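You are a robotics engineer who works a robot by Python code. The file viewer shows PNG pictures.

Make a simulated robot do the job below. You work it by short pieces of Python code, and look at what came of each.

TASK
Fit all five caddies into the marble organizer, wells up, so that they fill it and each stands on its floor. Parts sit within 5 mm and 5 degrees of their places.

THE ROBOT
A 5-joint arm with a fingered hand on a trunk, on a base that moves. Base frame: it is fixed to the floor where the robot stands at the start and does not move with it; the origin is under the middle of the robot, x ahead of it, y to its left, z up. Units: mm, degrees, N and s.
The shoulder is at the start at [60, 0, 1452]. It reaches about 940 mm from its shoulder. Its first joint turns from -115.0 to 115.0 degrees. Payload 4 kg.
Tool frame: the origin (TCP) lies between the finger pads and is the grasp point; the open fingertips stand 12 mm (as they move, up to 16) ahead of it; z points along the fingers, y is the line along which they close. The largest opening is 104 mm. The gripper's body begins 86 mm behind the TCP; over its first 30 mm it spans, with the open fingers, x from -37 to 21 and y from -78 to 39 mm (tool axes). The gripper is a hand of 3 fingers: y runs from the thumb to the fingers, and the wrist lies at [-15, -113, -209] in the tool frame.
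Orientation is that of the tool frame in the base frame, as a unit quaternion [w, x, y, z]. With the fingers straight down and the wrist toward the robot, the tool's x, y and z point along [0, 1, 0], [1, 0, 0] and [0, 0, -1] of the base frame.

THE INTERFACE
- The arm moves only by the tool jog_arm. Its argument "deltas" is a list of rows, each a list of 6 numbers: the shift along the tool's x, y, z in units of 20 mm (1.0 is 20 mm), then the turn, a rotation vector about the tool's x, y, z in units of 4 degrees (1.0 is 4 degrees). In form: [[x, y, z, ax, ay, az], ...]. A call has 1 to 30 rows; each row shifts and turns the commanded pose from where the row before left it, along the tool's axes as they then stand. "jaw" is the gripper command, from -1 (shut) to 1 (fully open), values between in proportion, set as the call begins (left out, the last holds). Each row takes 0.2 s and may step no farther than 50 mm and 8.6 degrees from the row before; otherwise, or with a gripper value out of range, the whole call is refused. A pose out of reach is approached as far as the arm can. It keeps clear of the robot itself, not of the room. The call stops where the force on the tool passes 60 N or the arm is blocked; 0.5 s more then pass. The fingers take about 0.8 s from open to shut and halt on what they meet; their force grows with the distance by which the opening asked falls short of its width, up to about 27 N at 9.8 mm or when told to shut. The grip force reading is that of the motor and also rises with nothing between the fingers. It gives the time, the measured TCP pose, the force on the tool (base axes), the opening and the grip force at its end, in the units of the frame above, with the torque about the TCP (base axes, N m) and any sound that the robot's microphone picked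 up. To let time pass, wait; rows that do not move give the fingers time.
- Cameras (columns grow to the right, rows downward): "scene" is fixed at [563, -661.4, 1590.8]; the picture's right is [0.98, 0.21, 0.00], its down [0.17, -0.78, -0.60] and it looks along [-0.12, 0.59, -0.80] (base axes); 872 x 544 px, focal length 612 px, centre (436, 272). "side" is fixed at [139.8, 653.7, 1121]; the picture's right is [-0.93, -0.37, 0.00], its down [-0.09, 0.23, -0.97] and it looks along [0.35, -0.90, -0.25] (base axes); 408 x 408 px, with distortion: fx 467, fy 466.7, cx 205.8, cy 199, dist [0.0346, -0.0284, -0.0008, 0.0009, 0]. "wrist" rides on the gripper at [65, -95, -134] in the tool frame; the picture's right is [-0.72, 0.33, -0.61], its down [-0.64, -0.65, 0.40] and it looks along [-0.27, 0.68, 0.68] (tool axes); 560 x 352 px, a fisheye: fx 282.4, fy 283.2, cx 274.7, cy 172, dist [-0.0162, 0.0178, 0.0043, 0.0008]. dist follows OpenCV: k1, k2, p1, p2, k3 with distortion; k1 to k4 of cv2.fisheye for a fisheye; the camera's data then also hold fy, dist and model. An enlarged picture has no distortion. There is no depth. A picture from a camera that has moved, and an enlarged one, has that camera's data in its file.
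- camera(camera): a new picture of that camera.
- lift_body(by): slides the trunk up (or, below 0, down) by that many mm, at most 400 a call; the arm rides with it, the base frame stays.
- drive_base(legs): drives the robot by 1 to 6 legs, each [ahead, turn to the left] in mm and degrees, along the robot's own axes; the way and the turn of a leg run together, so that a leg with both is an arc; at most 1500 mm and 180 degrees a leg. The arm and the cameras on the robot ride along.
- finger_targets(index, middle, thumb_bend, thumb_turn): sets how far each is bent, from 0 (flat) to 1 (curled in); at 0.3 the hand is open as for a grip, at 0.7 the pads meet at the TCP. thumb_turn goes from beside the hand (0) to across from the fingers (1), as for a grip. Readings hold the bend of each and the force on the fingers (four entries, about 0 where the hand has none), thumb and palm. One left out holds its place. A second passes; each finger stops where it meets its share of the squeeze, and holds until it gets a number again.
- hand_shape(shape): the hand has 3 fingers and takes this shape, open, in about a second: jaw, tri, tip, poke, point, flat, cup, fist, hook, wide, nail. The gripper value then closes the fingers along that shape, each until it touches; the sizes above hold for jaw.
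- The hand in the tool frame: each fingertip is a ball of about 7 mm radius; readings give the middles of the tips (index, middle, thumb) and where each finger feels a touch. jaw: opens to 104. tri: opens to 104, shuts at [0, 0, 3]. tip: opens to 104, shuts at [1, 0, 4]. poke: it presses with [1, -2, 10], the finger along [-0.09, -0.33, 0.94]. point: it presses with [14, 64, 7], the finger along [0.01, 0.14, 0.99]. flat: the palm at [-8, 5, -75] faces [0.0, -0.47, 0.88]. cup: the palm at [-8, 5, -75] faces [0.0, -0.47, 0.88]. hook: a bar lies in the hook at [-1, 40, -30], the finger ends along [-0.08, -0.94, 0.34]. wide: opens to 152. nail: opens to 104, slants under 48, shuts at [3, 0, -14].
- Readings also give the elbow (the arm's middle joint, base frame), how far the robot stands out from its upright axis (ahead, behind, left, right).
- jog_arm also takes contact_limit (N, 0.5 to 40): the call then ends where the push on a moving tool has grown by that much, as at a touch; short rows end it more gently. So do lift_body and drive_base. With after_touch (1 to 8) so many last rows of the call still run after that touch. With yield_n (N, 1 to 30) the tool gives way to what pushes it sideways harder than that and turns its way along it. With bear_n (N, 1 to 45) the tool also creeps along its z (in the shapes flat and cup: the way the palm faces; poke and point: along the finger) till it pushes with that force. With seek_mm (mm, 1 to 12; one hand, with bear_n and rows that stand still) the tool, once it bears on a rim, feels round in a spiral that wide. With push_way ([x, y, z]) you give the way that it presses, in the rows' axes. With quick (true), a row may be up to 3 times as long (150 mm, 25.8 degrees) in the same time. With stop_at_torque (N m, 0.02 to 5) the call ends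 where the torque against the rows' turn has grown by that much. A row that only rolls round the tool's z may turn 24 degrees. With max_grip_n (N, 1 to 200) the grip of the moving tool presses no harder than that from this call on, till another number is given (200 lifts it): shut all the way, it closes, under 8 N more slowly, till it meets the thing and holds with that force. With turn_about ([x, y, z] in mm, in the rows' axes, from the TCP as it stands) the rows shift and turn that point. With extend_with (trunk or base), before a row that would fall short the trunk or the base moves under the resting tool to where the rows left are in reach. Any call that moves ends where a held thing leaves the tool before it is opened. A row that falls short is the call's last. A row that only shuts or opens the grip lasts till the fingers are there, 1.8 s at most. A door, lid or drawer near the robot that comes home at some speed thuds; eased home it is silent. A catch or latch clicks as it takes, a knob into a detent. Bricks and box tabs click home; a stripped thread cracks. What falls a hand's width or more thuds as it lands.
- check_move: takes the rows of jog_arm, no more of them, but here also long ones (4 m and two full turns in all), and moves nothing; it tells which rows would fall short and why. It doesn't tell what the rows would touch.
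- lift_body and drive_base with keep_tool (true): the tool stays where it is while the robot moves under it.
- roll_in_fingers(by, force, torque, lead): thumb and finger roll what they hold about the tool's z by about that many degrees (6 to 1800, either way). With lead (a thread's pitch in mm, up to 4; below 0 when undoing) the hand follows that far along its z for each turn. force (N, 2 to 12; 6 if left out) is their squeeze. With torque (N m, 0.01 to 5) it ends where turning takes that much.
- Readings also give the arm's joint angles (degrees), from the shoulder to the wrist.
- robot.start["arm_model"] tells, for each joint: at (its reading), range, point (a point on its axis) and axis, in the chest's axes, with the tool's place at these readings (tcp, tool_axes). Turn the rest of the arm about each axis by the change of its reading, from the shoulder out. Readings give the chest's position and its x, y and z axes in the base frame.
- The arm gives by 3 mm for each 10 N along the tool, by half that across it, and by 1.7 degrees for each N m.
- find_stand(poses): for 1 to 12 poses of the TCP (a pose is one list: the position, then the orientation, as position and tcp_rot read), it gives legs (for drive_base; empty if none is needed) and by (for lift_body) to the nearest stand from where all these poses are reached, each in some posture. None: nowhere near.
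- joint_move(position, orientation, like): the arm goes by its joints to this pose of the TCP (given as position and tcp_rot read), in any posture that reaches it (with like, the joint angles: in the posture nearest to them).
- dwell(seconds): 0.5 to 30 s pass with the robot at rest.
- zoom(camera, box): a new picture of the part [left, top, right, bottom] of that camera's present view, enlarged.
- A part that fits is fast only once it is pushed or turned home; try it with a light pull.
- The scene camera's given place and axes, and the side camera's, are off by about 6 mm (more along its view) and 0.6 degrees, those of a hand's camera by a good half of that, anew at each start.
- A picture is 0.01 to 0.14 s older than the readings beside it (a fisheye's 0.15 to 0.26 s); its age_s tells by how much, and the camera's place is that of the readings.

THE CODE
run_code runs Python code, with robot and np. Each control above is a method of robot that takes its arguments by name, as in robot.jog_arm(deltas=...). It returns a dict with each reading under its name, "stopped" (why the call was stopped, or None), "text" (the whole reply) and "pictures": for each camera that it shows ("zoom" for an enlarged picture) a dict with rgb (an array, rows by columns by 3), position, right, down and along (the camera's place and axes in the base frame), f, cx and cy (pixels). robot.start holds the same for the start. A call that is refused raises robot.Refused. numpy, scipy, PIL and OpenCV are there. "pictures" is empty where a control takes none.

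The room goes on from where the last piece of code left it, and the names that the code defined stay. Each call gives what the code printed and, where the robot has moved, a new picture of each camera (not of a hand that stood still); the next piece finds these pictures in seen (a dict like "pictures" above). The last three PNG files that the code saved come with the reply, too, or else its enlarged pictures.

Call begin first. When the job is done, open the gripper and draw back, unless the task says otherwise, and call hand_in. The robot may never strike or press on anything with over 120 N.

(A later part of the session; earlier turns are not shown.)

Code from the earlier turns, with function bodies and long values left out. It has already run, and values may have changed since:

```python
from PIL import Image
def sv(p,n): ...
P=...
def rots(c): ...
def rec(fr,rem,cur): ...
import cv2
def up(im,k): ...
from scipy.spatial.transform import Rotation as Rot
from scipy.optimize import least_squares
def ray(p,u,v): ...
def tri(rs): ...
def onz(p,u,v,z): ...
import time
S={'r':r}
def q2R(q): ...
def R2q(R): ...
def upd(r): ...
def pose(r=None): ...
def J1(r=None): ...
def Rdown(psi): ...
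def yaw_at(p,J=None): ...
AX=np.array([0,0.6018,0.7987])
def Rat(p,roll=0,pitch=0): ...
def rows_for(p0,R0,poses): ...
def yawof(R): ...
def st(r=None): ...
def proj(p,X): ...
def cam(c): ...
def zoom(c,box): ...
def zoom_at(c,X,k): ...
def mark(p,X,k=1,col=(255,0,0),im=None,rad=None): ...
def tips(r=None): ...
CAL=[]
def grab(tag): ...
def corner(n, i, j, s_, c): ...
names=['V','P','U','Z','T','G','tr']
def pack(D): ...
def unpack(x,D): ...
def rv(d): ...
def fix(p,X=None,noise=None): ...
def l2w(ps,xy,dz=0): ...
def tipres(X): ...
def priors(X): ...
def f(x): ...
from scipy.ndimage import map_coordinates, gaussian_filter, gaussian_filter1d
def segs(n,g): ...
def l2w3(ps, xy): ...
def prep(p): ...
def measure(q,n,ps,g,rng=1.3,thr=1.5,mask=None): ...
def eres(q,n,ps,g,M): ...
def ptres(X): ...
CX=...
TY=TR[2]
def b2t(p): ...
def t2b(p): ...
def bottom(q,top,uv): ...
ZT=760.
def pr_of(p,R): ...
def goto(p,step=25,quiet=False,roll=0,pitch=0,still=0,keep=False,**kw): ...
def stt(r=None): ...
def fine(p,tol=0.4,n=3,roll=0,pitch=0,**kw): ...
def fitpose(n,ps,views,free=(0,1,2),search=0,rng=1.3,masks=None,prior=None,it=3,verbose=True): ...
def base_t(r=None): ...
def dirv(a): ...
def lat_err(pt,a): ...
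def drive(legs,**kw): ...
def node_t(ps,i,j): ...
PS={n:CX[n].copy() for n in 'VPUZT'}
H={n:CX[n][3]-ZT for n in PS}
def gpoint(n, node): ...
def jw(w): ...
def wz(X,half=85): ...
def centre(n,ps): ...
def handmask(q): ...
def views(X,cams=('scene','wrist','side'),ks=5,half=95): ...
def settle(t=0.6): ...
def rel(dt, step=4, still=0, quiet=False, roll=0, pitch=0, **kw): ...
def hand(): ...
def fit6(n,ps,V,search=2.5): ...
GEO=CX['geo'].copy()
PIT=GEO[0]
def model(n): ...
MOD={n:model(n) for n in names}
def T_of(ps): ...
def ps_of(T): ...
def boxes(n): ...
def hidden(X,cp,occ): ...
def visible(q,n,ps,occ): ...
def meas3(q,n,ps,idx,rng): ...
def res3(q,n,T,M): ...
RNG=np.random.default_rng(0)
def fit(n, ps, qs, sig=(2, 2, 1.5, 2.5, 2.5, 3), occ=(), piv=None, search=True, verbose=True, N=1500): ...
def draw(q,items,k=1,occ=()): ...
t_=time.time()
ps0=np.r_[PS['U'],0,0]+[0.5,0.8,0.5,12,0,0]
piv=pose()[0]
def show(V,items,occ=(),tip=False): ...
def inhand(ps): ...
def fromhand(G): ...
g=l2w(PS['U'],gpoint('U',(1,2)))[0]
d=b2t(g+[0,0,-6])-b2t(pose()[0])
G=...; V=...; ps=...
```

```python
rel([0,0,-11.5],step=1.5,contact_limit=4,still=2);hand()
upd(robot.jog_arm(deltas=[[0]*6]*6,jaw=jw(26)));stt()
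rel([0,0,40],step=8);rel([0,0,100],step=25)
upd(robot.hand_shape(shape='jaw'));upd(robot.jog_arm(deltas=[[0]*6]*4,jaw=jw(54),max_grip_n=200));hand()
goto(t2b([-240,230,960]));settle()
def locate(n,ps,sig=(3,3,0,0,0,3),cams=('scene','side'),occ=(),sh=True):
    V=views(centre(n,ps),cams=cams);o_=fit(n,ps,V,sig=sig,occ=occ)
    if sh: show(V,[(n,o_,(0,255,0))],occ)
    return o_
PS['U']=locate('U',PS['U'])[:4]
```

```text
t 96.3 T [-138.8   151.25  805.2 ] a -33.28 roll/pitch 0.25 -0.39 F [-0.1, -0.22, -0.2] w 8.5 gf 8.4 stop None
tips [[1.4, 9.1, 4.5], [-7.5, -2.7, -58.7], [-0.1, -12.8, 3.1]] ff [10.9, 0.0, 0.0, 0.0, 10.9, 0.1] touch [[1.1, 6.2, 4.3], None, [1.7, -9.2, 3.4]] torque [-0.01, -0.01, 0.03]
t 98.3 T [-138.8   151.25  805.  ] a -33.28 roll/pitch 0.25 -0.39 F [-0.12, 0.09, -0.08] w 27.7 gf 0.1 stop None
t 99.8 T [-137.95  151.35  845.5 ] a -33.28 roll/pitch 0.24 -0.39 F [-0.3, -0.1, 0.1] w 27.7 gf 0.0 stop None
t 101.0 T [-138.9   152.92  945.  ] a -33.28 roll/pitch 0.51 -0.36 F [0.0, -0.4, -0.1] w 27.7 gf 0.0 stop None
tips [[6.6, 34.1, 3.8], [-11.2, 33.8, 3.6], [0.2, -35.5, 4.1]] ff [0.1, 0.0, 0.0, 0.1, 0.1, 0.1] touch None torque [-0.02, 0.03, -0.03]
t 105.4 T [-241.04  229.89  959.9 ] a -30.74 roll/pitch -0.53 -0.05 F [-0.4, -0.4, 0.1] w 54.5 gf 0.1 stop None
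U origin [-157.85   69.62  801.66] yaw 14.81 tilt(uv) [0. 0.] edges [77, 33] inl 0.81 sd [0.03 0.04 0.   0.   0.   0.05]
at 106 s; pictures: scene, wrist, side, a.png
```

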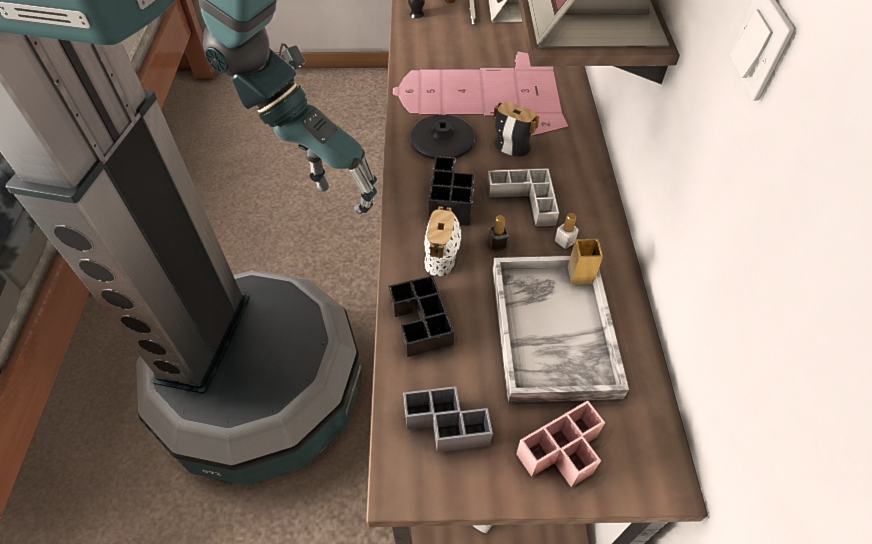

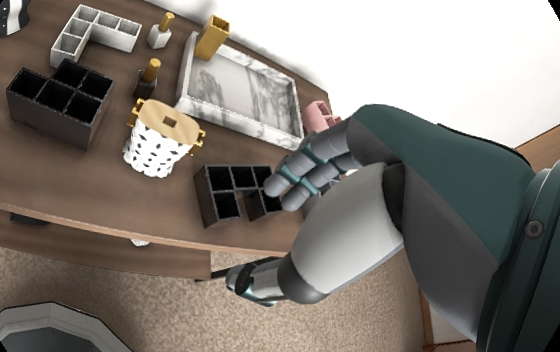

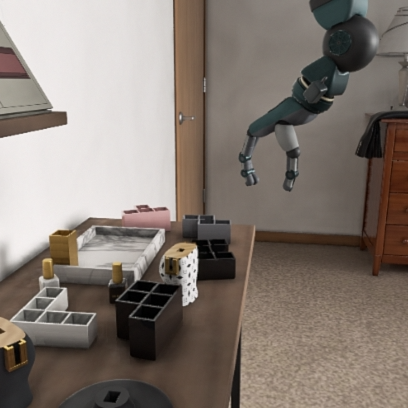

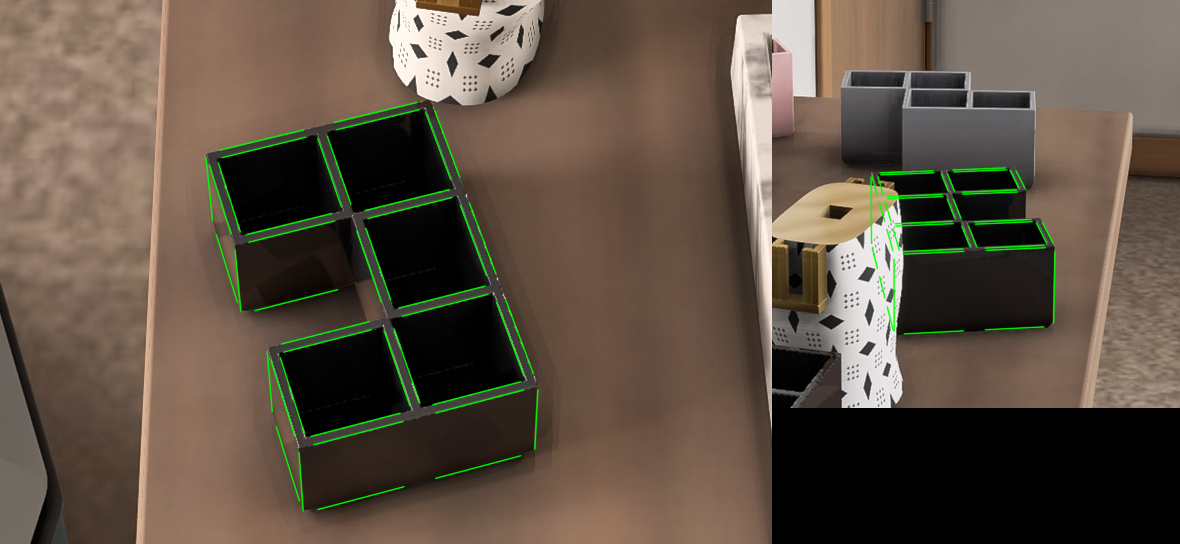

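```python
def wrap(a): return (a+180)%360-180
def stand_for(pt,a,h,uc):
    # base centre on the line u=uc so that the tool at pt has bearing a, with heading h
    k=np.array(pt[:2])-15.2*dirv(a+90)-60*dirv(h);d=(k[0]-uc)/dirv(a)[0]
    return k-d*dirv(a),d
def nav(c1,h1):
    c0,h0=base_t();d=np.array(c1)-c0;L=np.linalg.norm(d);ang=np.degrees(np.arctan2(d[1],d[0]))
    opts=[(abs(wrap(g-h0))+abs(wrap(h1-g)),g,s_) for g,s_ in((ang,1),(ang+180,-1))]
    _,g,s_=min(opts)
    if abs(wrap(g-h0))>0.3:
        if drive([[0,wrap(g-h0)]])['stopped']: raise RuntimeError('stopped')
    c0,h0=base_t()
    if drive([[(np.array(c1)-c0)@dirv(h0),0]])['stopped']: raise RuntimeError('stopped')
    c0,h0=base_t()
    if abs(wrap(h1-h0))>1:
        if drive([[0,wrap(h1-h0)]])['stopped']: raise RuntimeError('stopped')
def trim(pt,a,tol=2.,n=3):
    for i in range(n):
        e=lat_err(pt,a);c0,h0=base_t()
        if abs(e)<tol: break
        k=dirv(h0)@dirv(a+90)
        if abs(k)>.5 and abs(e/k)<80: drive([[-e/k,0]])
        else: print('cannot trim',e,k);break
    print('lateral',lat_err(pt,a),'bearing there',yaw_at(t2b(pt))-TY)
def tuck(z=965,r=320,rel_a=0):
    c0,h0=base_t();J=b2t(J1()[:2]);p=b2t(pose()[0]);d=p[:2]-J;a0=np.degrees(np.arctan2(d[1],d[0]))
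    goto(t2b(list(J+r*dirv(a0))+[z]),step=20,quiet=True)
    swing(h0+rel_a,r,z)
def swing(a1,r=320,z=965):
    J=b2t(J1()[:2]);p0,R0=pose();d=b2t(p0)[:2]-J;a0=np.degrees(np.arctan2(d[1],d[0]));r0=np.linalg.norm(d);da=wrap(a1-a0)
    n=int(min(30,max(1,np.ceil(abs(da)/3.5),np.ceil(abs(r-r0)/20),np.ceil(abs(z-p0[2])/20))));ro,pi=pr_of(p0,R0);ps=[]
    for i in range(1,n+1):
        t=i/n;q=t2b(list(J+(r0+(r-r0)*t)*dirv(a0+da*t))+[p0[2]+(z-p0[2])*t]);ps.append((q,Rat(q,ro*(1-t),pi*(1-t))))
    r_=upd(robot.jog_arm(deltas=rows_for(p0,Rat(p0,ro,pi),ps)));stt();S['rp']=(0,0)
    if 'short' in r_['text']: print(r_['text'].splitlines()[-1])
def lp(n,xy,ps=None): return b2t(l2w3(np.array(PS[n] if ps is None else ps),np.array(xy,float))[0])
gp=lp('U',[1.5*PIT,1.5*PIT+1]);aU=PS['U'][2]-TY
c1,d=stand_for(gp,aU,-60,-585);print(gp,c1,d)
nav(c1,-60);trim(gp,aU)
```

```text
[-117.53  140.33  801.66] [-585.    60.9] 456.5252143767765
base [-589.55  401.91] h -87.00 odo [-588.16  405.48] -87.24 tcp [-653.86   20.68  959.9 ] w 54.5 stop None t 109.5
base [-568.87   46.63] h -86.57 odo [-567.17   47.65] -86.24 tcp [-631.56 -336.86  960.4 ] w 54.5 stop None t 111.8
base [-568.83   45.07] h -59.59 odo [-570.67   48.1 ] -59.64 tcp [-452.53 -325.05  959.9 ] w 54.5 stop None t 113.7
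base [-578.84   63.07] h -59.62 odo [-581.62   64.36] -59.44 tcp [-462.26 -305.89  960.4 ] w 54.5 stop None t 115.0
lateral 0.6249286466492237 bearing there 14.73090281455405
at 115 s; pictures: scene, wrist, side
```

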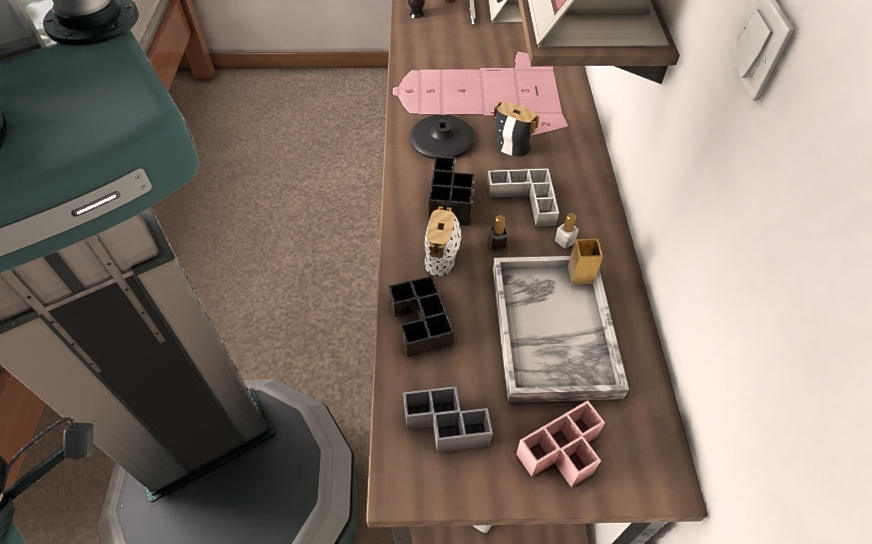

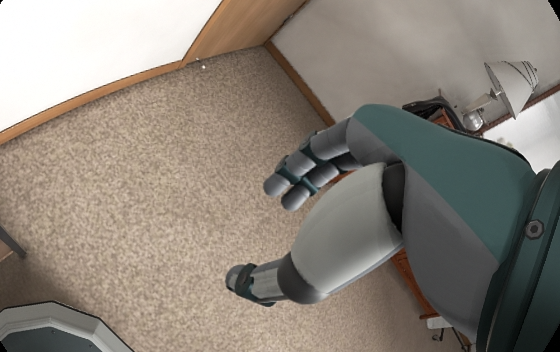

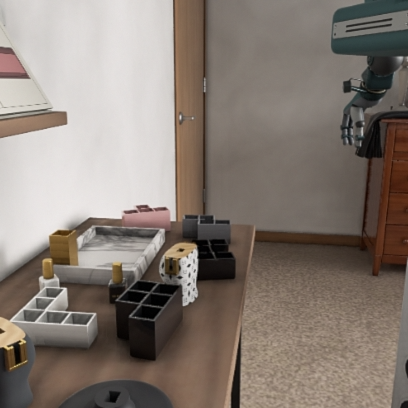

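```python
swing(aU+2,400,950)
goto(t2b(gp+[0,0,60]),jaw=jw(54));goto(t2b(gp+[0,0,20]),still=2);settle();stt();S['rp']=(0,0)
def handmask(q):
    t,R=pose();ft=np.array(S['r']['fingertips']);m=np.zeros(q['rgb'].shape[:2],np.uint8)
    I_,M_,T_=ft;caps=[]
    for F_ in(I_,M_):
        k=max(0,(60-F_[1])/5);caps+=[(F_,F_+[0,k,-16],9),(F_+[0,k,-16],[F_[0],F_[1]*.45+30,-36],10),([F_[0],F_[1]*.45+30,-36],[F_[0],34,-80],11)]
    caps+=[(T_,T_+[0,-7,-20],10),(T_+[0,-7,-20],[0,T_[1]*.5-27,-50],11),([0,T_[1]*.5-27,-54],[0,-32,-92],15),([-5,22,-90],[-8,-30,-125],25),([-8,-30,-125],[-15,-113,-209],38)]
    for a_,b_,rad in caps:
        for s_ in np.linspace(0,1,12):
            X=t+R@(np.array(a_)*(1-s_)+np.array(b_)*s_);d=(X-q['position'])@q['along']
            if d<25: continue
            uv=proj(q,X)[0]
            if np.abs(uv).max()<5000: cv2.circle(m,(int(uv[0]),int(uv[1])),int(rad*q['f']/d),1,-1)
    return m>0
def show(V,items,occ=(),tip=False):
    ims=[]
    for c_,q in V.items():
        k={'sce':1,'wri':544/560,'sid':1}[c_[:3]];im=draw(q,items,k,occ)
        if tip: mark(q,tips(),k,(255,0,0),im,rad=7)
        if c_[:3]=='sce': im=im[:,50:-50]
        ims.append(im)
    Hh=max(i.shape[0] for i in ims)
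    Image.fromarray(np.hstack([np.pad(i,((0,Hh-i.shape[0]),(0,0),(0,0))) for i in ims])).save('a.png')
V=views(centre('U',PS['U'])+[0,0,10])
for c_ in V: fit('U',PS['U'],[V[c_]],sig=(3,3,0,0,0,1))
show(V,[('U',PS['U'],(0,255,0))],tip=True)
```

```text
t 120.9 T [-163.76  129.15  950.9 ] a 14.92 roll/pitch 0.00 0.00 F [-0.5, -0.3, 0.5] w 54.5 gf 0.0 stop None
t 122.4 T [-123.07  140.2   858.2 ] a 15.08 roll/pitch -0.26 0.04 F [-0.1, -0.2, -0.5] w 54.5 gf 0.1 stop None
t 123.3 T [-115.37  141.4   822.6 ] a 14.66 roll/pitch -0.16 -0.06 F [0.67, 0.21, -0.3] w 54.5 gf 0.0 stop None
t 123.9 T [-115.39  141.3   822.5 ] a 14.66 roll/pitch -0.16 -0.06 F [-0.16, 0.13, -0.08] w 54.5 gf 0.0 stop None
U origin [-157.87   69.64  801.66] yaw 14.76 tilt(uv) [0. 0.] edges [61] inl 0.78 sd [0.04 0.05 0.   0.   0.   0.06]
U origin [-157.23   69.67  801.66] yaw 14.69 tilt(uv) [0. 0.] edges [48] inl 0.76 sd [0.05 0.05 0.   0.   0.   0.06]
U origin [-157.75   67.73  801.66] yaw 14.57 tilt(uv) [0. 0.] edges [32] inl 0.74 sd [0.15 0.27 0.   0.   0.   0.1 ]
at 124 s; pictures: scene, wrist, side, a.png
```

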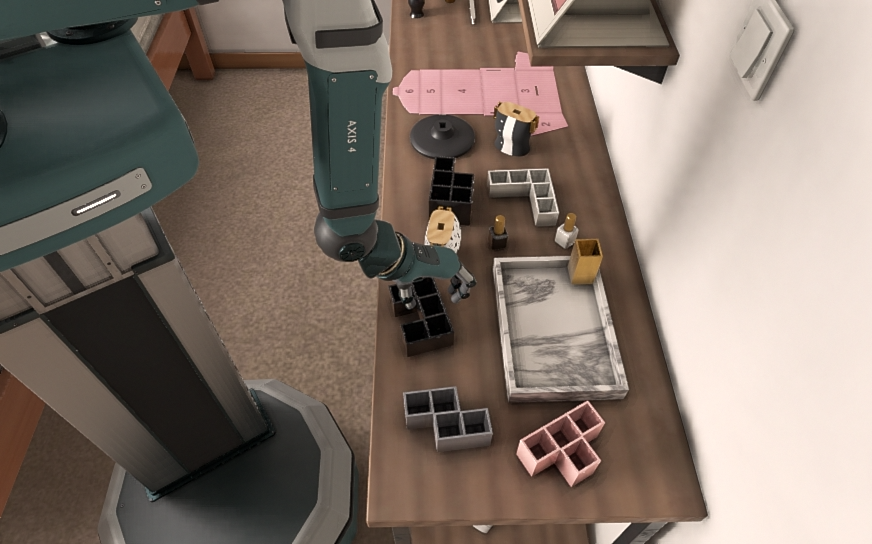

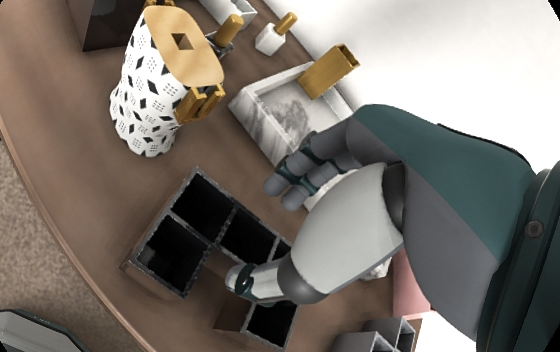

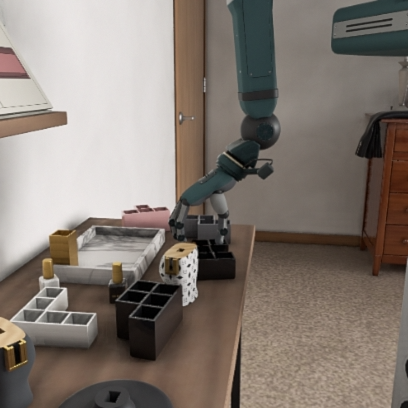

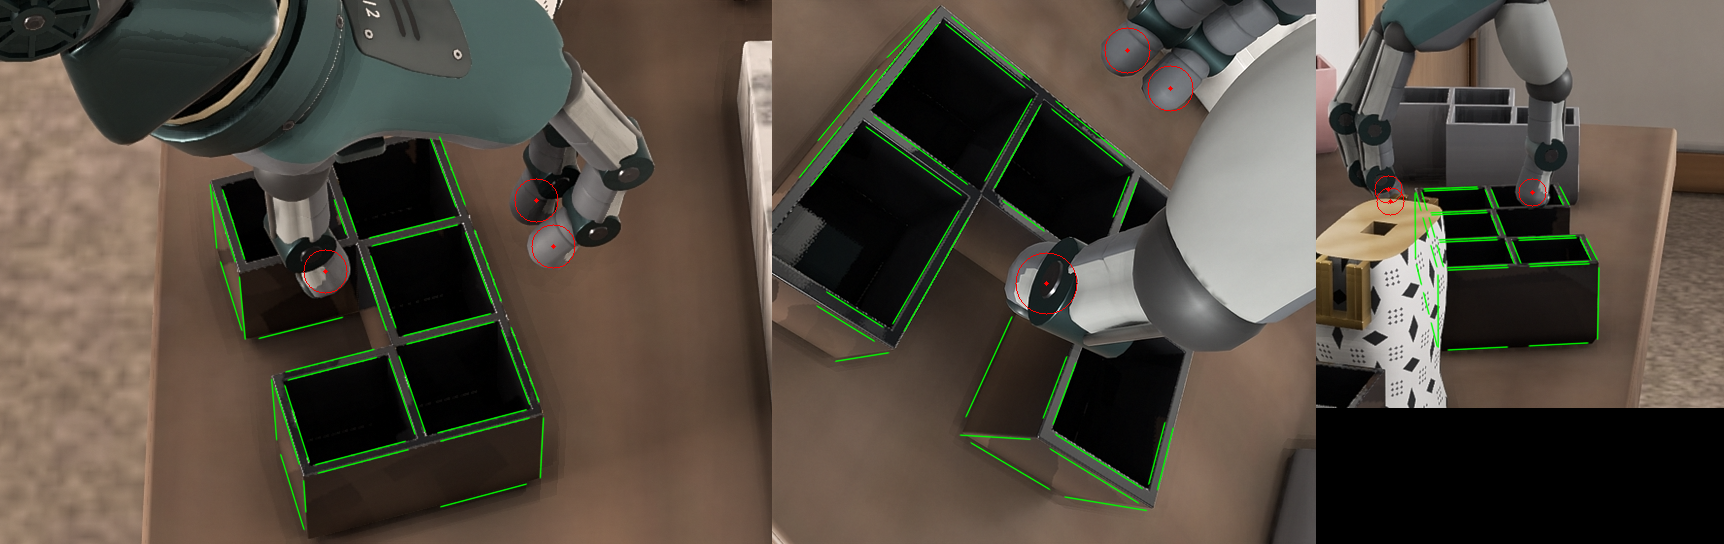

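```python
d=gp+[0,0,-11]-b2t(pose()[0]);rel([d[0],d[1],-5])
r=rel([0,0,d[2]+5],step=3,contact_limit=3,still=2)
if not r['stopped']:
    upd(robot.jog_arm(deltas=[[0]*6]*10,jaw=-1,max_grip_n=15));settle(1.5);stt();hand()
    V=views(centre('U',PS['U']));ps=fit('U',PS['U'],V,piv=pose()[0],sig=(1.5,1.5,1,2,2,2));G=inhand(ps)
    rel([0,0,20],step=3);settle(1.0);stt();hand()
    for i in range(3):
        V=views(centre('U',fromhand(G)));ps=fit('U',fromhand(G),V,piv=pose()[0],sig=(1.5,1.5,1.5,3,3,2));G=inhand(ps)
        if i<2: settle(8);stt();hand()
    show(V,[('U',ps,(0,255,0))])
```

```text
t 124.5 T [-117.56  138.75  818.6 ] a 14.66 roll/pitch -0.16 -0.06 F [-0.5, -0.8, -0.7] w 54.5 gf 0.1 stop None
t 126.9 T [-117.12  137.61  791.1 ] a 14.66 roll/pitch -0.26 0.04 F [0.39, 0.32, 0.21] w 54.5 gf 0.0 stop None
t 131.6 T [-117.02  137.59  791.  ] a 14.66 roll/pitch -0.26 0.04 F [0.02, -0.18, 0.0] w 30.8 gf 15.5 stop None
tips [[5.8, 20.6, 3.9], [-11.8, 20.9, 4.0], [-0.6, -26.1, 2.6]] ff [9.9, 3.9, 0.0, 0.0, 13.9, 0.1] touch [[5.8, 16.1, 4.3], [-11.1, 16.1, 3.9], [-0.1, -20.7, 2.8]] torque [-0.02, -0.02, -0.01]
U origin [-159.54   68.25  801.55] yaw 15.28 tilt(uv) [ 0.31 -0.4 ] edges [44, 30, 24] inl 0.70 sd [0.05 0.08 0.1  0.12 0.15 0.05]
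t 133.3 T [-118.55  138.47  811.6 ] a 14.66 roll/pitch -0.42 -0.02 F [0.1, -0.6, -1.3] w 30.7 gf 15.0 stop None
t 134.3 T [-118.33  138.52  811.5 ] a 14.66 roll/pitch -0.42 -0.02 F [-0.01, 0.02, -0.97] w 30.7 gf 15.1 stop None
tips [[5.8, 20.6, 3.9], [-11.8, 20.9, 4.0], [-0.6, -26.1, 2.6]] ff [9.9, 3.9, 0.1, 0.0, 13.9, 0.1] touch [[6.9, 16.2, 4.5], [-11.4, 16.1, 4.5], [0.1, -20.7, 2.9]] torque [0.07, -0.02, -0.01]
U origin [-160.21   68.51  822.63] yaw 15.11 tilt(uv) [ 0.57 -0.45] edges [44, 31, 26] inl 0.65 sd [0.06 0.05 0.09 0.1  0.15 0.06]
t 142.3 T [-118.33  138.52  811.5 ] a 14.66 roll/pitch -0.42 -0.02 F [-0.04, 0.02, -1.03] w 29.9 gf 14.6 stop None
tips [[5.8, 20.6, 3.9], [-9.4, 21.8, 4.6], [1.5, -26.3, 2.5]] ff [10.3, 3.7, 0.0, 0.1, 13.9, 0.0] touch [[6.3, 16.4, 4.1], [-9.9, 16.0, 4.4], [1.4, -19.9, 3.2]] torque [-0.02, 0.0, 0.03]
U origin [-162.09   69.9   821.54] yaw 13.69 tilt(uv) [ 1.52 -0.2 ] edges [43, 28, 28] inl 0.67 sd [0.06 0.06 0.09 0.11 0.15 0.06]
t 150.3 T [-118.33  138.52  811.5 ] a 14.66 roll/pitch -0.42 -0.02 F [-0.16, -0.01, -1.13] w 30.3 gf 14.8 stop None
tips [[5.8, 20.6, 3.9], [-10.4, 21.3, 4.1], [-0.3, -26.1, 3.0]] ff [9.8, 4.7, 0.1, 0.0, 14.5, 0.1] touch [[6.1, 16.2, 4.4], [-11.1, 16.6, 3.8], [0.0, -21.5, 2.6]] torque [0.03, -0.02, -0.01]
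U origin [-160.3    68.82  821.51] yaw 14.99 tilt(uv) [1.88 0.21] edges [43, 28, 28] inl 0.65 sd [0.06 0.06 0.1  0.1  0.15 0.06]
at 150 s; pictures: scene, wrist, side, a.png
```

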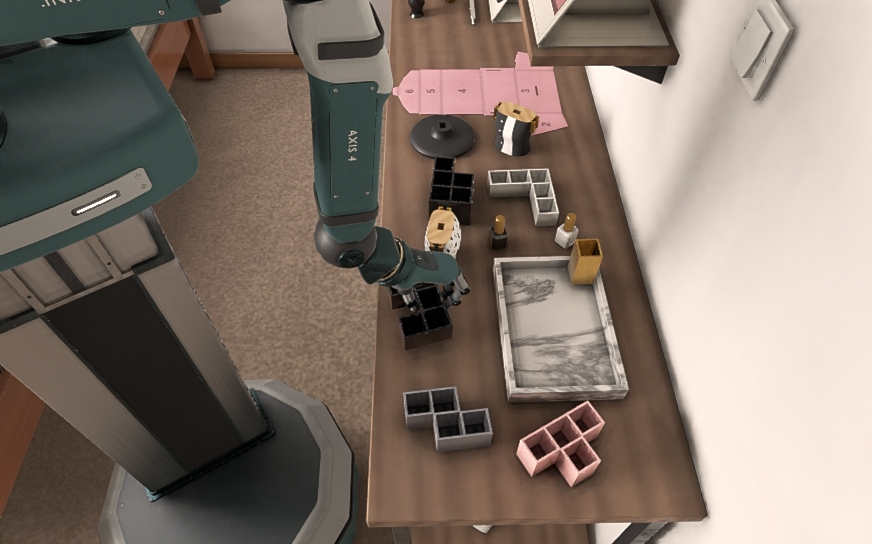

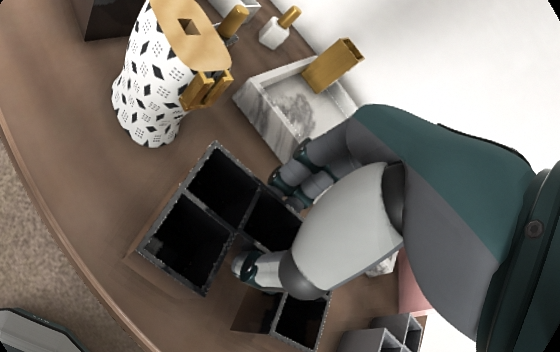

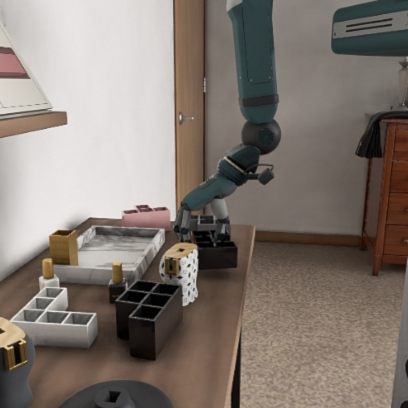

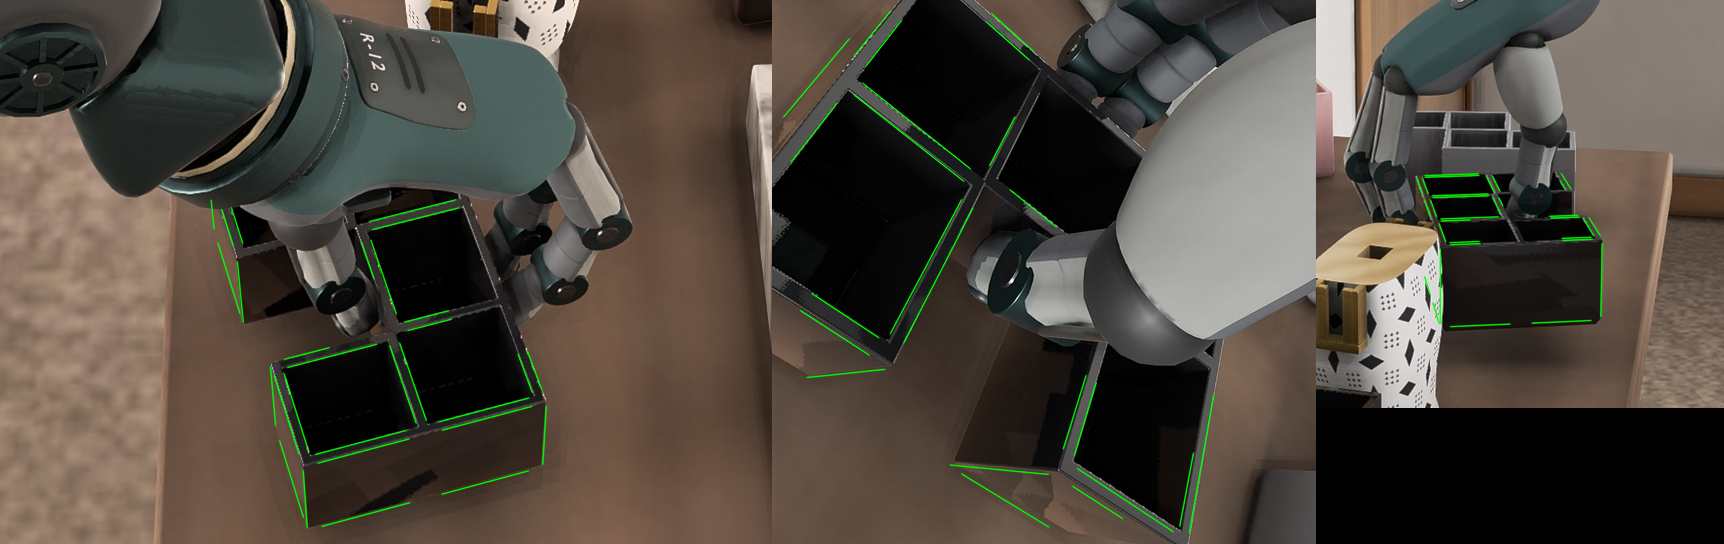

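```python
WV=np.array([-15.2,-113,-209.])
def Rloc(roll,pitch): return Rot.from_rotvec([np.radians(pitch),0,0]).as_matrix()@Rot.from_rotvec(AX*np.radians(roll)).as_matrix()
def Rat(p,roll=0,pitch=0):
    Rl=Rloc(roll,pitch);L=-(Rl@WV)[0];d=np.array(p[:2])-J1()[:2]
    return Rdown(np.degrees(np.arctan2(d[1],d[0])-np.arcsin(L/np.linalg.norm(d))))@Rl
def pr_of(p,R):
    g=S.get('rp',(0,0))
    o_=least_squares(lambda x:np.degrees(Rot.from_matrix(Rat(p,*x).T@R).as_rotvec())*[1,1,0.02],np.array(g,float));return tuple(o_.x)
def bestpitch(ro):
    z=Rloc(ro,0)[:,2];return np.degrees(np.arctan2(z[1],z[2]))
print([(ro,round(bestpitch(ro),1)) for ro in(0,45,90,135,170,180)])
rel([0,0,60],step=10);rel([-10,-40,110],step=20)
p0,R0=pose();ps=[(p0,Rat(p0,ro,bestpitch(ro))) for ro in np.linspace(0,170,31)[1:]]
FL=rows_for(p0,Rat(p0),ps);print(np.abs(np.array(FL)).max(0))
print(robot.check_move(deltas=FL)['text'])
Rf=ps[-1][1];print(robot.check_move(deltas=FL[:20]+rows_for(p0,ps[19][1],[(p0,Rf),(t2b([-118,120,790]),Rat(t2b([-118,120,790]),170,bestpitch(170)))]))['text'])
hand()
```

```text
[(0, np.float64(0.0)), (45, np.float64(8.9)), (90, np.float64(37.0)), (135, np.float64(65.0)), (170, np.float64(73.6)), (180, np.float64(74.0))]
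t 152.0 T [-118.89  138.35  872.7 ] a 14.51 roll/pitch -0.16 -0.06 F [-1.7, -0.1, -1.5] w 30.9 gf 15.3 stop None
t 153.6 T [-129.21   97.84  981.1 ] a 9.51 roll/pitch 0.10 -0.10 F [0.8, 0.4, -0.5] w 30.9 gf 14.9 stop None
[0.   0.   0.   0.46 0.85 1.73]
every row is in reach
fingertips at the last pose, as now bent (base frame): [[438.0, -201.0, 977.0], [428.0, -188.0, 980.0], [473.0, -170.0, 979.0]]
would fall short: row 21 (row 21: the arm can't take that pose from this posture; short by 2.0 mm and 48.0 degrees; another posture of the arm reaches the last pose; with extend_with the robot looks for a place from which the rows are in reach)
fingertips at the last pose, as now bent (base frame): [[445.0, -177.0, 786.0], [434.0, -164.0, 789.0], [478.0, -145.0, 788.0]]
tips [[5.8, 20.6, 3.9], [-10.9, 21.1, 3.2], [-0.3, -26.1, 3.0]] ff [9.6, 5.3, 0.0, 0.0, 14.9, 0.1] touch [[6.4, 16.3, 3.4], [-11.0, 16.5, 3.6], [-0.1, -21.1, 3.4]] torque [0.01, -0.03, 0.03]
at 154 s; pictures: scene, wrist, side
```

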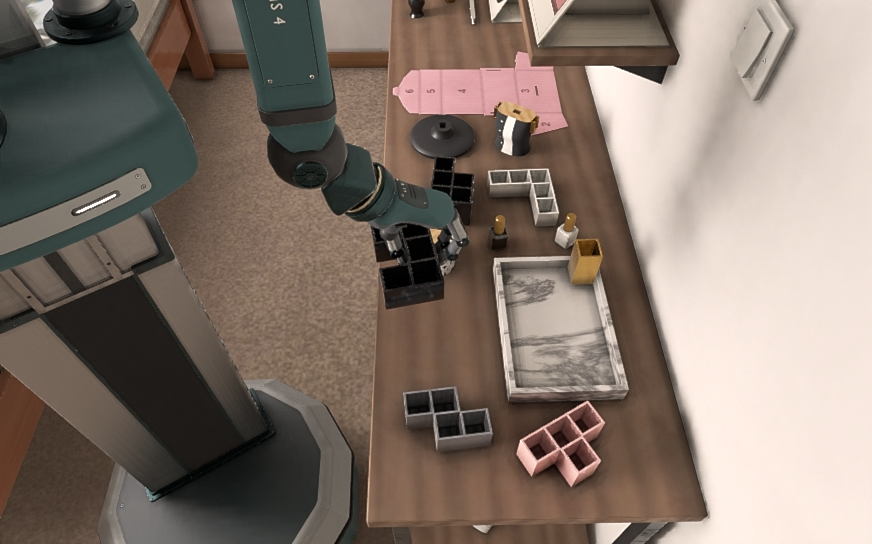

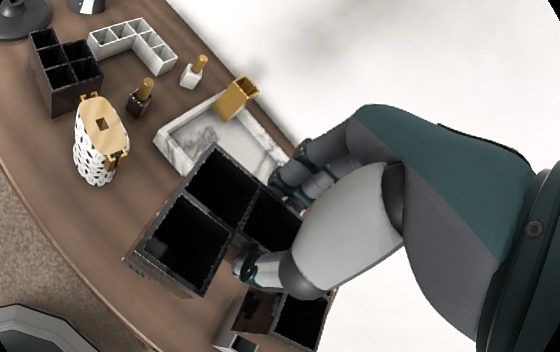

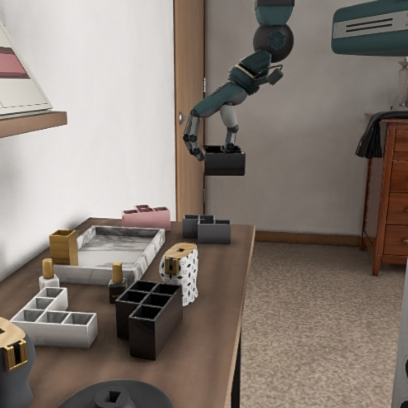

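```python
def rollto(r0,r1,n=30):
    p0=pose()[0];ps=[(p0,Rat(p0,ro,bestpitch(ro))) for ro in np.linspace(r0,r1,n+1)]
    r=upd(robot.jog_arm(deltas=rows_for(*ps[0],ps[1:])));S['rp']=(r1,bestpitch(r1));stt();hand();print(r['joint angles'])
    if 'short' in r['text']: print(r['text'].splitlines()[-1])
    return r
r=rollto(0,85,22)
if not r['stopped'] and r['grip_width']>25: r=rollto(85,170,22)
settle()
V=views(centre('U',fromhand(G)));ps=fit('U',fromhand(G),V,piv=pose()[0],sig=(2,2,2,3,3,2));G=inhand(ps)
show(V,[('U',ps,(0,255,0))])
```

```text
t 158.3 T [-127.36   97.39  981.2 ] a -76.07 roll/pitch 84.38 32.61 F [-0.1, 0.0, -1.2] w 30.9 gf 15.0 stop None
tips [[5.8, 20.6, 3.9], [-10.9, 21.1, 3.2], [0.9, -25.8, 3.3]] ff [10.0, 5.1, 0.0, 0.1, 14.5, 0.1] touch [[5.6, 16.5, 4.1], [-11.6, 15.8, 3.9], [1.1, -20.7, 2.8]] torque [-0.05, -0.01, 0.0]
[-66.3, 48.3, 0.0, 117.4, 0.0, 10.6, 85.4]
t 163.1 T [-127.22   98.39  981.9 ] a -159.27 roll/pitch 170.09 73.75 F [-0.1, 0.5, -0.6] w 30.9 gf 14.6 stop None
tips [[5.8, 20.6, 3.9], [-10.9, 21.1, 3.2], [0.0, -25.9, 3.2]] ff [9.4, 5.3, 0.0, 0.0, 14.8, 0.0] touch [[6.6, 15.6, 3.5], [-11.2, 16.5, 3.8], [-0.5, -21.1, 3.2]] torque [-0.02, 0.02, -0.01]
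[-72.5, 63.2, 0.0, 84.4, 0.0, 69.2, 170.1]
U origin [-93.29 174.32 997.73] yaw -157.71 tilt(uv) [5.02 2.25] edges [36, 22, 10] inl 0.69 sd [0.06 0.09 0.13 0.14 0.16 0.09]
at 164 s; pictures: scene, wrist, side, a.png
```

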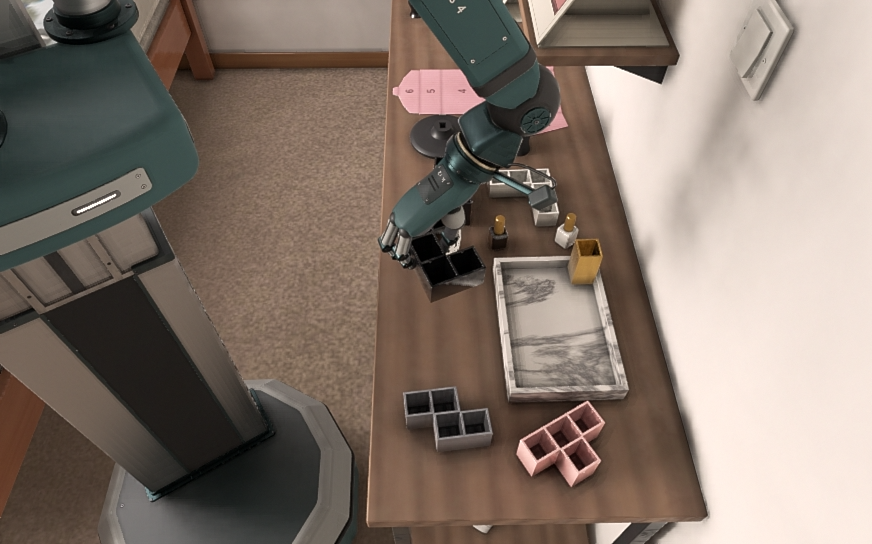

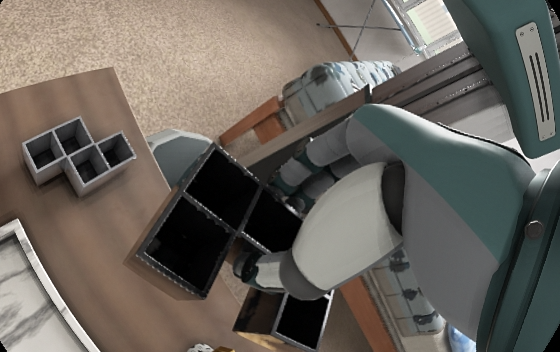

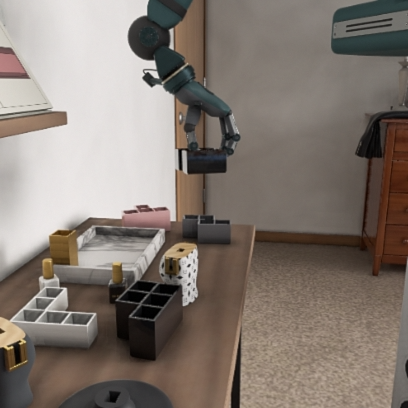

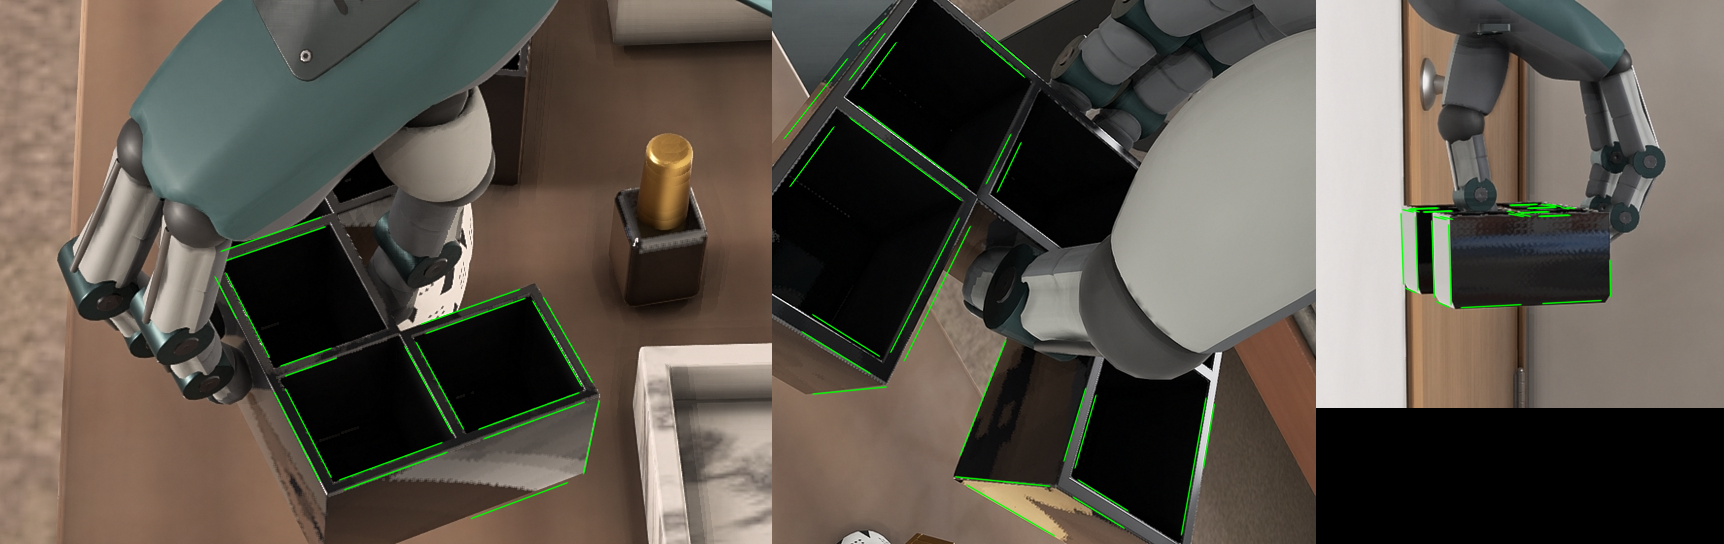

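```python
def lowest(n,ps):
    t,R=T_of(ps);X=np.array([(i*PIT+a_*PIT,j*PIT+b_*PIT,-H[n]) for i,j in P[n] for a_ in(0,1) for b_ in(0,1)]);z=(t+X@R.T)[:,2];return z.min(),z.mean(),z.max()
print(lowest('U',ps))
rel([8,5,-150],step=15);lo=lowest('U',fromhand(G));print(lo)
rel([0,0,ZT+8-lo[0]],step=5)
lo=lowest('U',fromhand(G));r=rel([0,0,ZT-lo[1]-1],step=1.5,contact_limit=6,still=2);hand()
ps=fromhand(G)
upd(robot.jog_arm(deltas=[[0]*6]*3,jaw=jw(38)));upd(robot.jog_arm(deltas=[[0]*6]*4,jaw=jw(52)));stt()
rel([0,0,45],step=6);rel([0,0,140],step=20)
c0=centre('U',ps);g0=np.array([ps[0],ps[1],ps[2],ZT+H['U']-.3])
rollto(170,85,14);rollto(85,0,14);settle()
PS['U']=locate('U',g0,sig=(4,4,0,0,0,3))[:4]
```

```text
(np.float64(945.000105550329), np.float64(950.5908845811294), np.float64(956.1585939432131))
t 166.3 T [-118.37  103.02  831.4 ] a -159.18 roll/pitch 170.17 73.41 F [0.0, 0.2, -1.5] w 30.1 gf 15.3 stop None
(np.float64(794.8106092161752), np.float64(800.144114679426), np.float64(805.4823500911713))
t 168.0 T [-119.1  103.4  803.1] a -159.18 roll/pitch 170.33 73.34 F [-0.5, 0.0, -2.1] w 30.2 gf 14.6 stop None
t 170.3 T [-119.34  102.43  792.9 ] a -159.18 roll/pitch 170.33 73.36 F [0.42, -0.29, -0.35] w 29.6 gf 14.6 stop None
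tips [[5.8, 21.0, 4.5], [-12.3, 22.6, 4.4], [-0.8, -25.9, 2.9]] ff [10.5, 3.7, 0.0, 0.0, 14.2, 0.0] touch [[5.5, 15.4, 5.2], [-11.3, 17.0, 3.4], [-0.6, -20.4, 3.2]] torque [-0.07, 0.0, 0.02]
t 172.9 T [-119.1   102.58  792.7 ] a -159.03 roll/pitch 170.22 73.26 F [0.22, 0.08, 0.21] w 49.6 gf 0.1 stop None
t 174.9 T [-118.5   104.59  836.5 ] a -159.03 roll/pitch 170.22 73.24 F [0.4, 0.8, 0.1] w 49.9 gf 0.1 stop None
t 176.7 T [-119.61  103.01  975.8 ] a -159.02 roll/pitch 170.55 73.56 F [0.2, 0.1, 0.6] w 49.9 gf 0.1 stop None
t 180.0 T [-119.83  104.2   977.8 ] a -75.23 roll/pitch 85.63 33.19 F [-0.3, 0.3, 0.6] w 49.9 gf 0.2 stop None
tips [[6.4, 32.7, 4.1], [-10.9, 32.9, 3.9], [0.0, -33.8, 3.2]] ff [0.0, 0.0, 0.0, 0.0, 0.0, 0.1] touch None torque [0.03, -0.03, 0.0]
[-67.0, 49.4, 0.0, 115.6, 0.0, 11.2, 85.4]
t 183.2 T [-120.36  102.89  977.7 ] a 10.18 roll/pitch 0.16 0.06 F [0.7, 0.4, -0.7] w 49.9 gf 0.0 stop None
tips [[6.4, 32.7, 4.1], [-10.9, 32.9, 3.9], [0.0, -33.8, 3.2]] ff [0.0, 0.0, 0.0, 0.1, 0.0, 0.1] touch None torque [-0.01, -0.01, 0.01]
[-69.6, 50.1, 0.0, 129.5, 0.0, -36.7, -0.1]
U origin [-88.17 180.95 801.7 ] yaw -157.11 tilt(uv) [0. 0.] edges [73, 36] inl 0.80 sd [0.04 0.04 0.   0.   0.   0.05]
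at 184 s; pictures: scene, wrist, side, a.png
```

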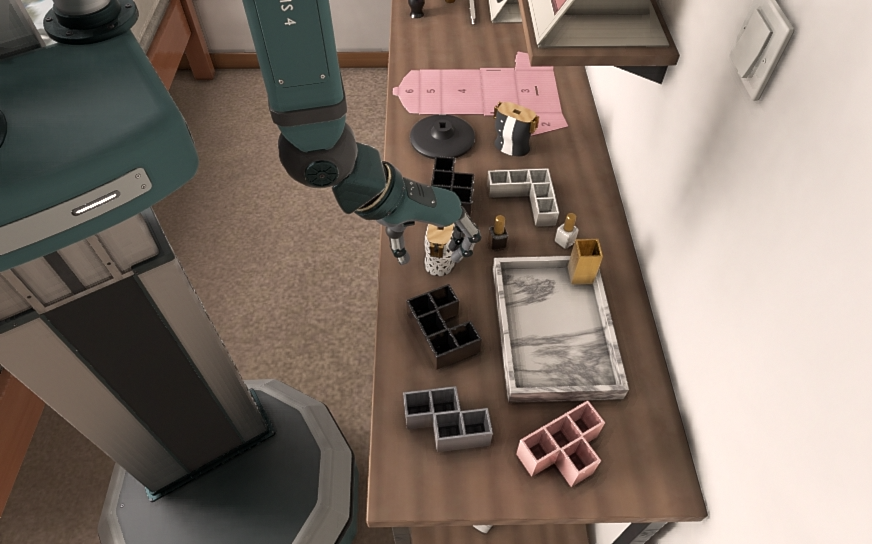

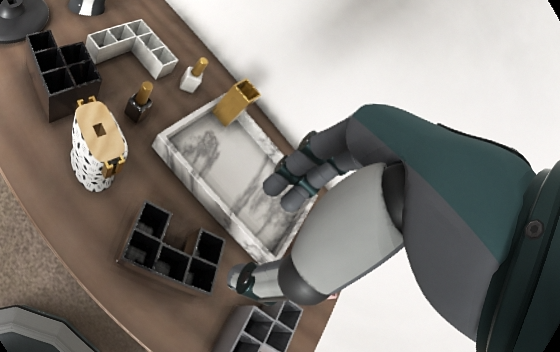

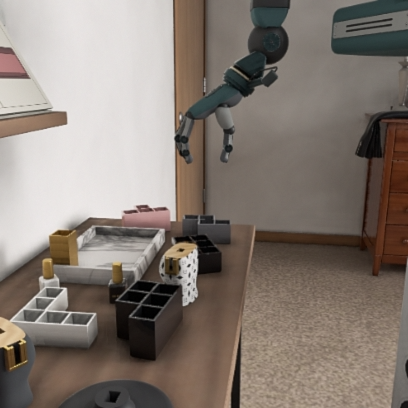

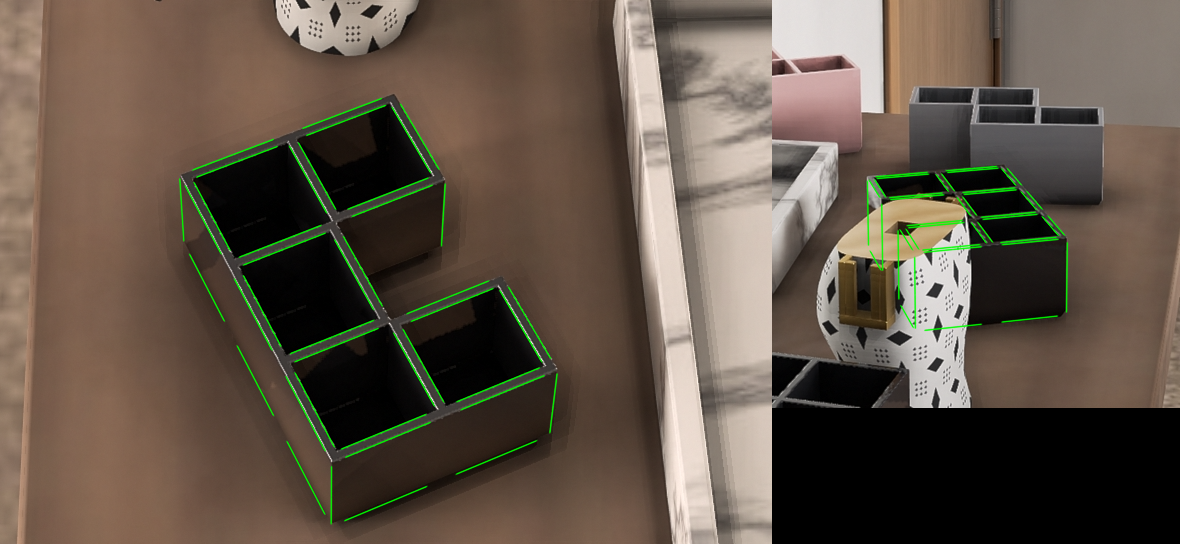

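```python
CAMS=[]
def zoom(c,box):
    r=robot.zoom(camera=c,box=[int(round(b)) for b in box]); p=r['pictures']['zoom']; p['cam']=c; p['pose']=pose()
    if c=='wrist':
        t,R=p['pose'];CAMS.append(np.r_[R.T@(p['position']-t),R.T@p['right'],R.T@p['down'],R.T@p['along']])
    return p
for d in CAL:
    t,R=d['pose'];p=d['w'][0];CAMS.append(np.r_[R.T@(p['position']-t),R.T@p['right'],R.T@p['down'],R.T@p['along']])
def nominal(p):
    m=np.mean(CAMS,0);t,R=p['pose'];q=dict(p);u_,_,v_=np.linalg.svd(m[3:].reshape(3,3));A=u_@v_
    q['position']=t+R@m[:3];q['right'],q['down'],q['along']=R@A[0],R@A[1],R@A[2];return q
def views(X,cams=('scene','wrist','side'),ks=5,half=105):
    out={}
    for c_ in cams:
        v=nominal(wz(X,half)) if c_=='wrist' else zoom_at(c_,X,ks if c_=='scene' else 4)
        q=dict(fix(v),fixed=True);q['mask']=handmask(q);out[c_]=q
    return out
S['rp']=(0,0)
goto(t2b([-170,70,1000]))
upd(robot.lift_body(by=-110,keep_tool=True));stt();print(S['r']['chest position'],S['r']['joint angles'])
aU=PS['U'][2]-TY+180;gp=lp('U',[1.5*PIT,1.5*PIT-2.3])
swing(-50,380,980)
c1,d=stand_for(gp,aU,-78,-572);print(gp,aU,c1,d)
nav(c1,-78);trim(gp,aU)
swing(aU+2,420,950);print(S['r']['joint angles'])
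goto(t2b(gp+[0,0,60]),jaw=jw(52));goto(t2b(gp+[0,0,20]),still=2);settle();stt()
V=views(centre('U',PS['U'])+[0,0,10])
for c_ in V: fit('U',PS['U'],[V[c_]],sig=(3,3,0,0,0,1))
show(V,[('U',PS['U'],(0,255,0))],tip=True)
```

```text
t 184.9 T [-171.95   70.    998.  ] a 6.62 roll/pitch 0.06 -0.25 F [0.1, 0.0, -0.2] w 49.9 gf 0.1 stop None
t 187.3 T [-171.66   70.34  998.3 ] a 6.62 roll/pitch -0.00 -0.00 F [-0.2, -0.6, 0.4] w 49.9 gf 0.1 stop None
[21.4, -326.0, 1333.4] [-66.3, 41.1, 0.0, 142.3, 0.0, -40.5, 0.0]
t 187.7 T [-171.47   71.53 1000.4 ] a 6.62 roll/pitch 0.11 -0.09 F [-0.4, -0.4, 1.0] w 49.9 gf 0.0 stop None
chest axes: [[0.6962, -0.7179, -0.0001], [0.7179, 0.6962, -0.0004], [0.0004, 0.0002, 1.0]]
[-119.43  108.32  801.7 ] 22.892573456703076 [-572.    -35.33] 484.14333034406627
base [-578.36   63.77] h -85.97 odo [-576.89   60.94] -85.84 tcp [-210.29 -110.77 1000.3 ] w 49.9 stop None t 189.5
base [-572.89  -33.41] h -85.82 odo [-571.98  -36.  ] -86.04 tcp [-201.64 -208.83 1000.4 ] w 49.9 stop None t 190.8
base [-572.81  -36.42] h -77.81 odo [-571.97  -38.89] -77.94 tcp [-181.67 -157.5   999.1 ] w 49.9 stop None t 191.9
lateral -0.7207491820390466 bearing there 22.977697837328662
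t 194.3 T [-180.19   82.62  950.3 ] a 22.87 roll/pitch -0.17 0.21 F [0.1, 0.0, 0.3] w 49.9 gf 0.0 stop None
[-100.7, 51.4, 0.0, 131.8, 0.0, -40.2, -0.1]
t 195.7 T [-120.85  109.7   860.1 ] a 22.87 roll/pitch 0.26 0.20 F [-0.5, 0.4, 0.0] w 49.9 gf 0.1 stop None
t 196.5 T [-117.42  106.08  822.8 ] a 23.02 roll/pitch -0.25 -0.21 F [0.13, -0.51, -0.38] w 49.9 gf 0.0 stop None
t 197.1 T [-117.42  106.08  822.9 ] a 23.02 roll/pitch -0.25 -0.21 F [-0.14, -0.23, 0.19] w 49.9 gf 0.1 stop None
U origin [-88.   180.94 801.7 ] yaw -157.19 tilt(uv) [0. 0.] edges [46] inl 0.90 sd [0.06 0.06 0.   0.   0.   0.09]
U origin [-89.04 179.58 801.7 ] yaw -157.04 tilt(uv) [0. 0.] edges [43] inl 0.85 sd [0.06 0.05 0.   0.   0.   0.08]
U origin [-87.56 179.07 801.7 ] yaw -157.09 tilt(uv) [0. 0.] edges [30] inl 0.88 sd [0.3  0.48 0.   0.   0.   0.11]
at 197 s; pictures: scene, wrist, side, a.png
```

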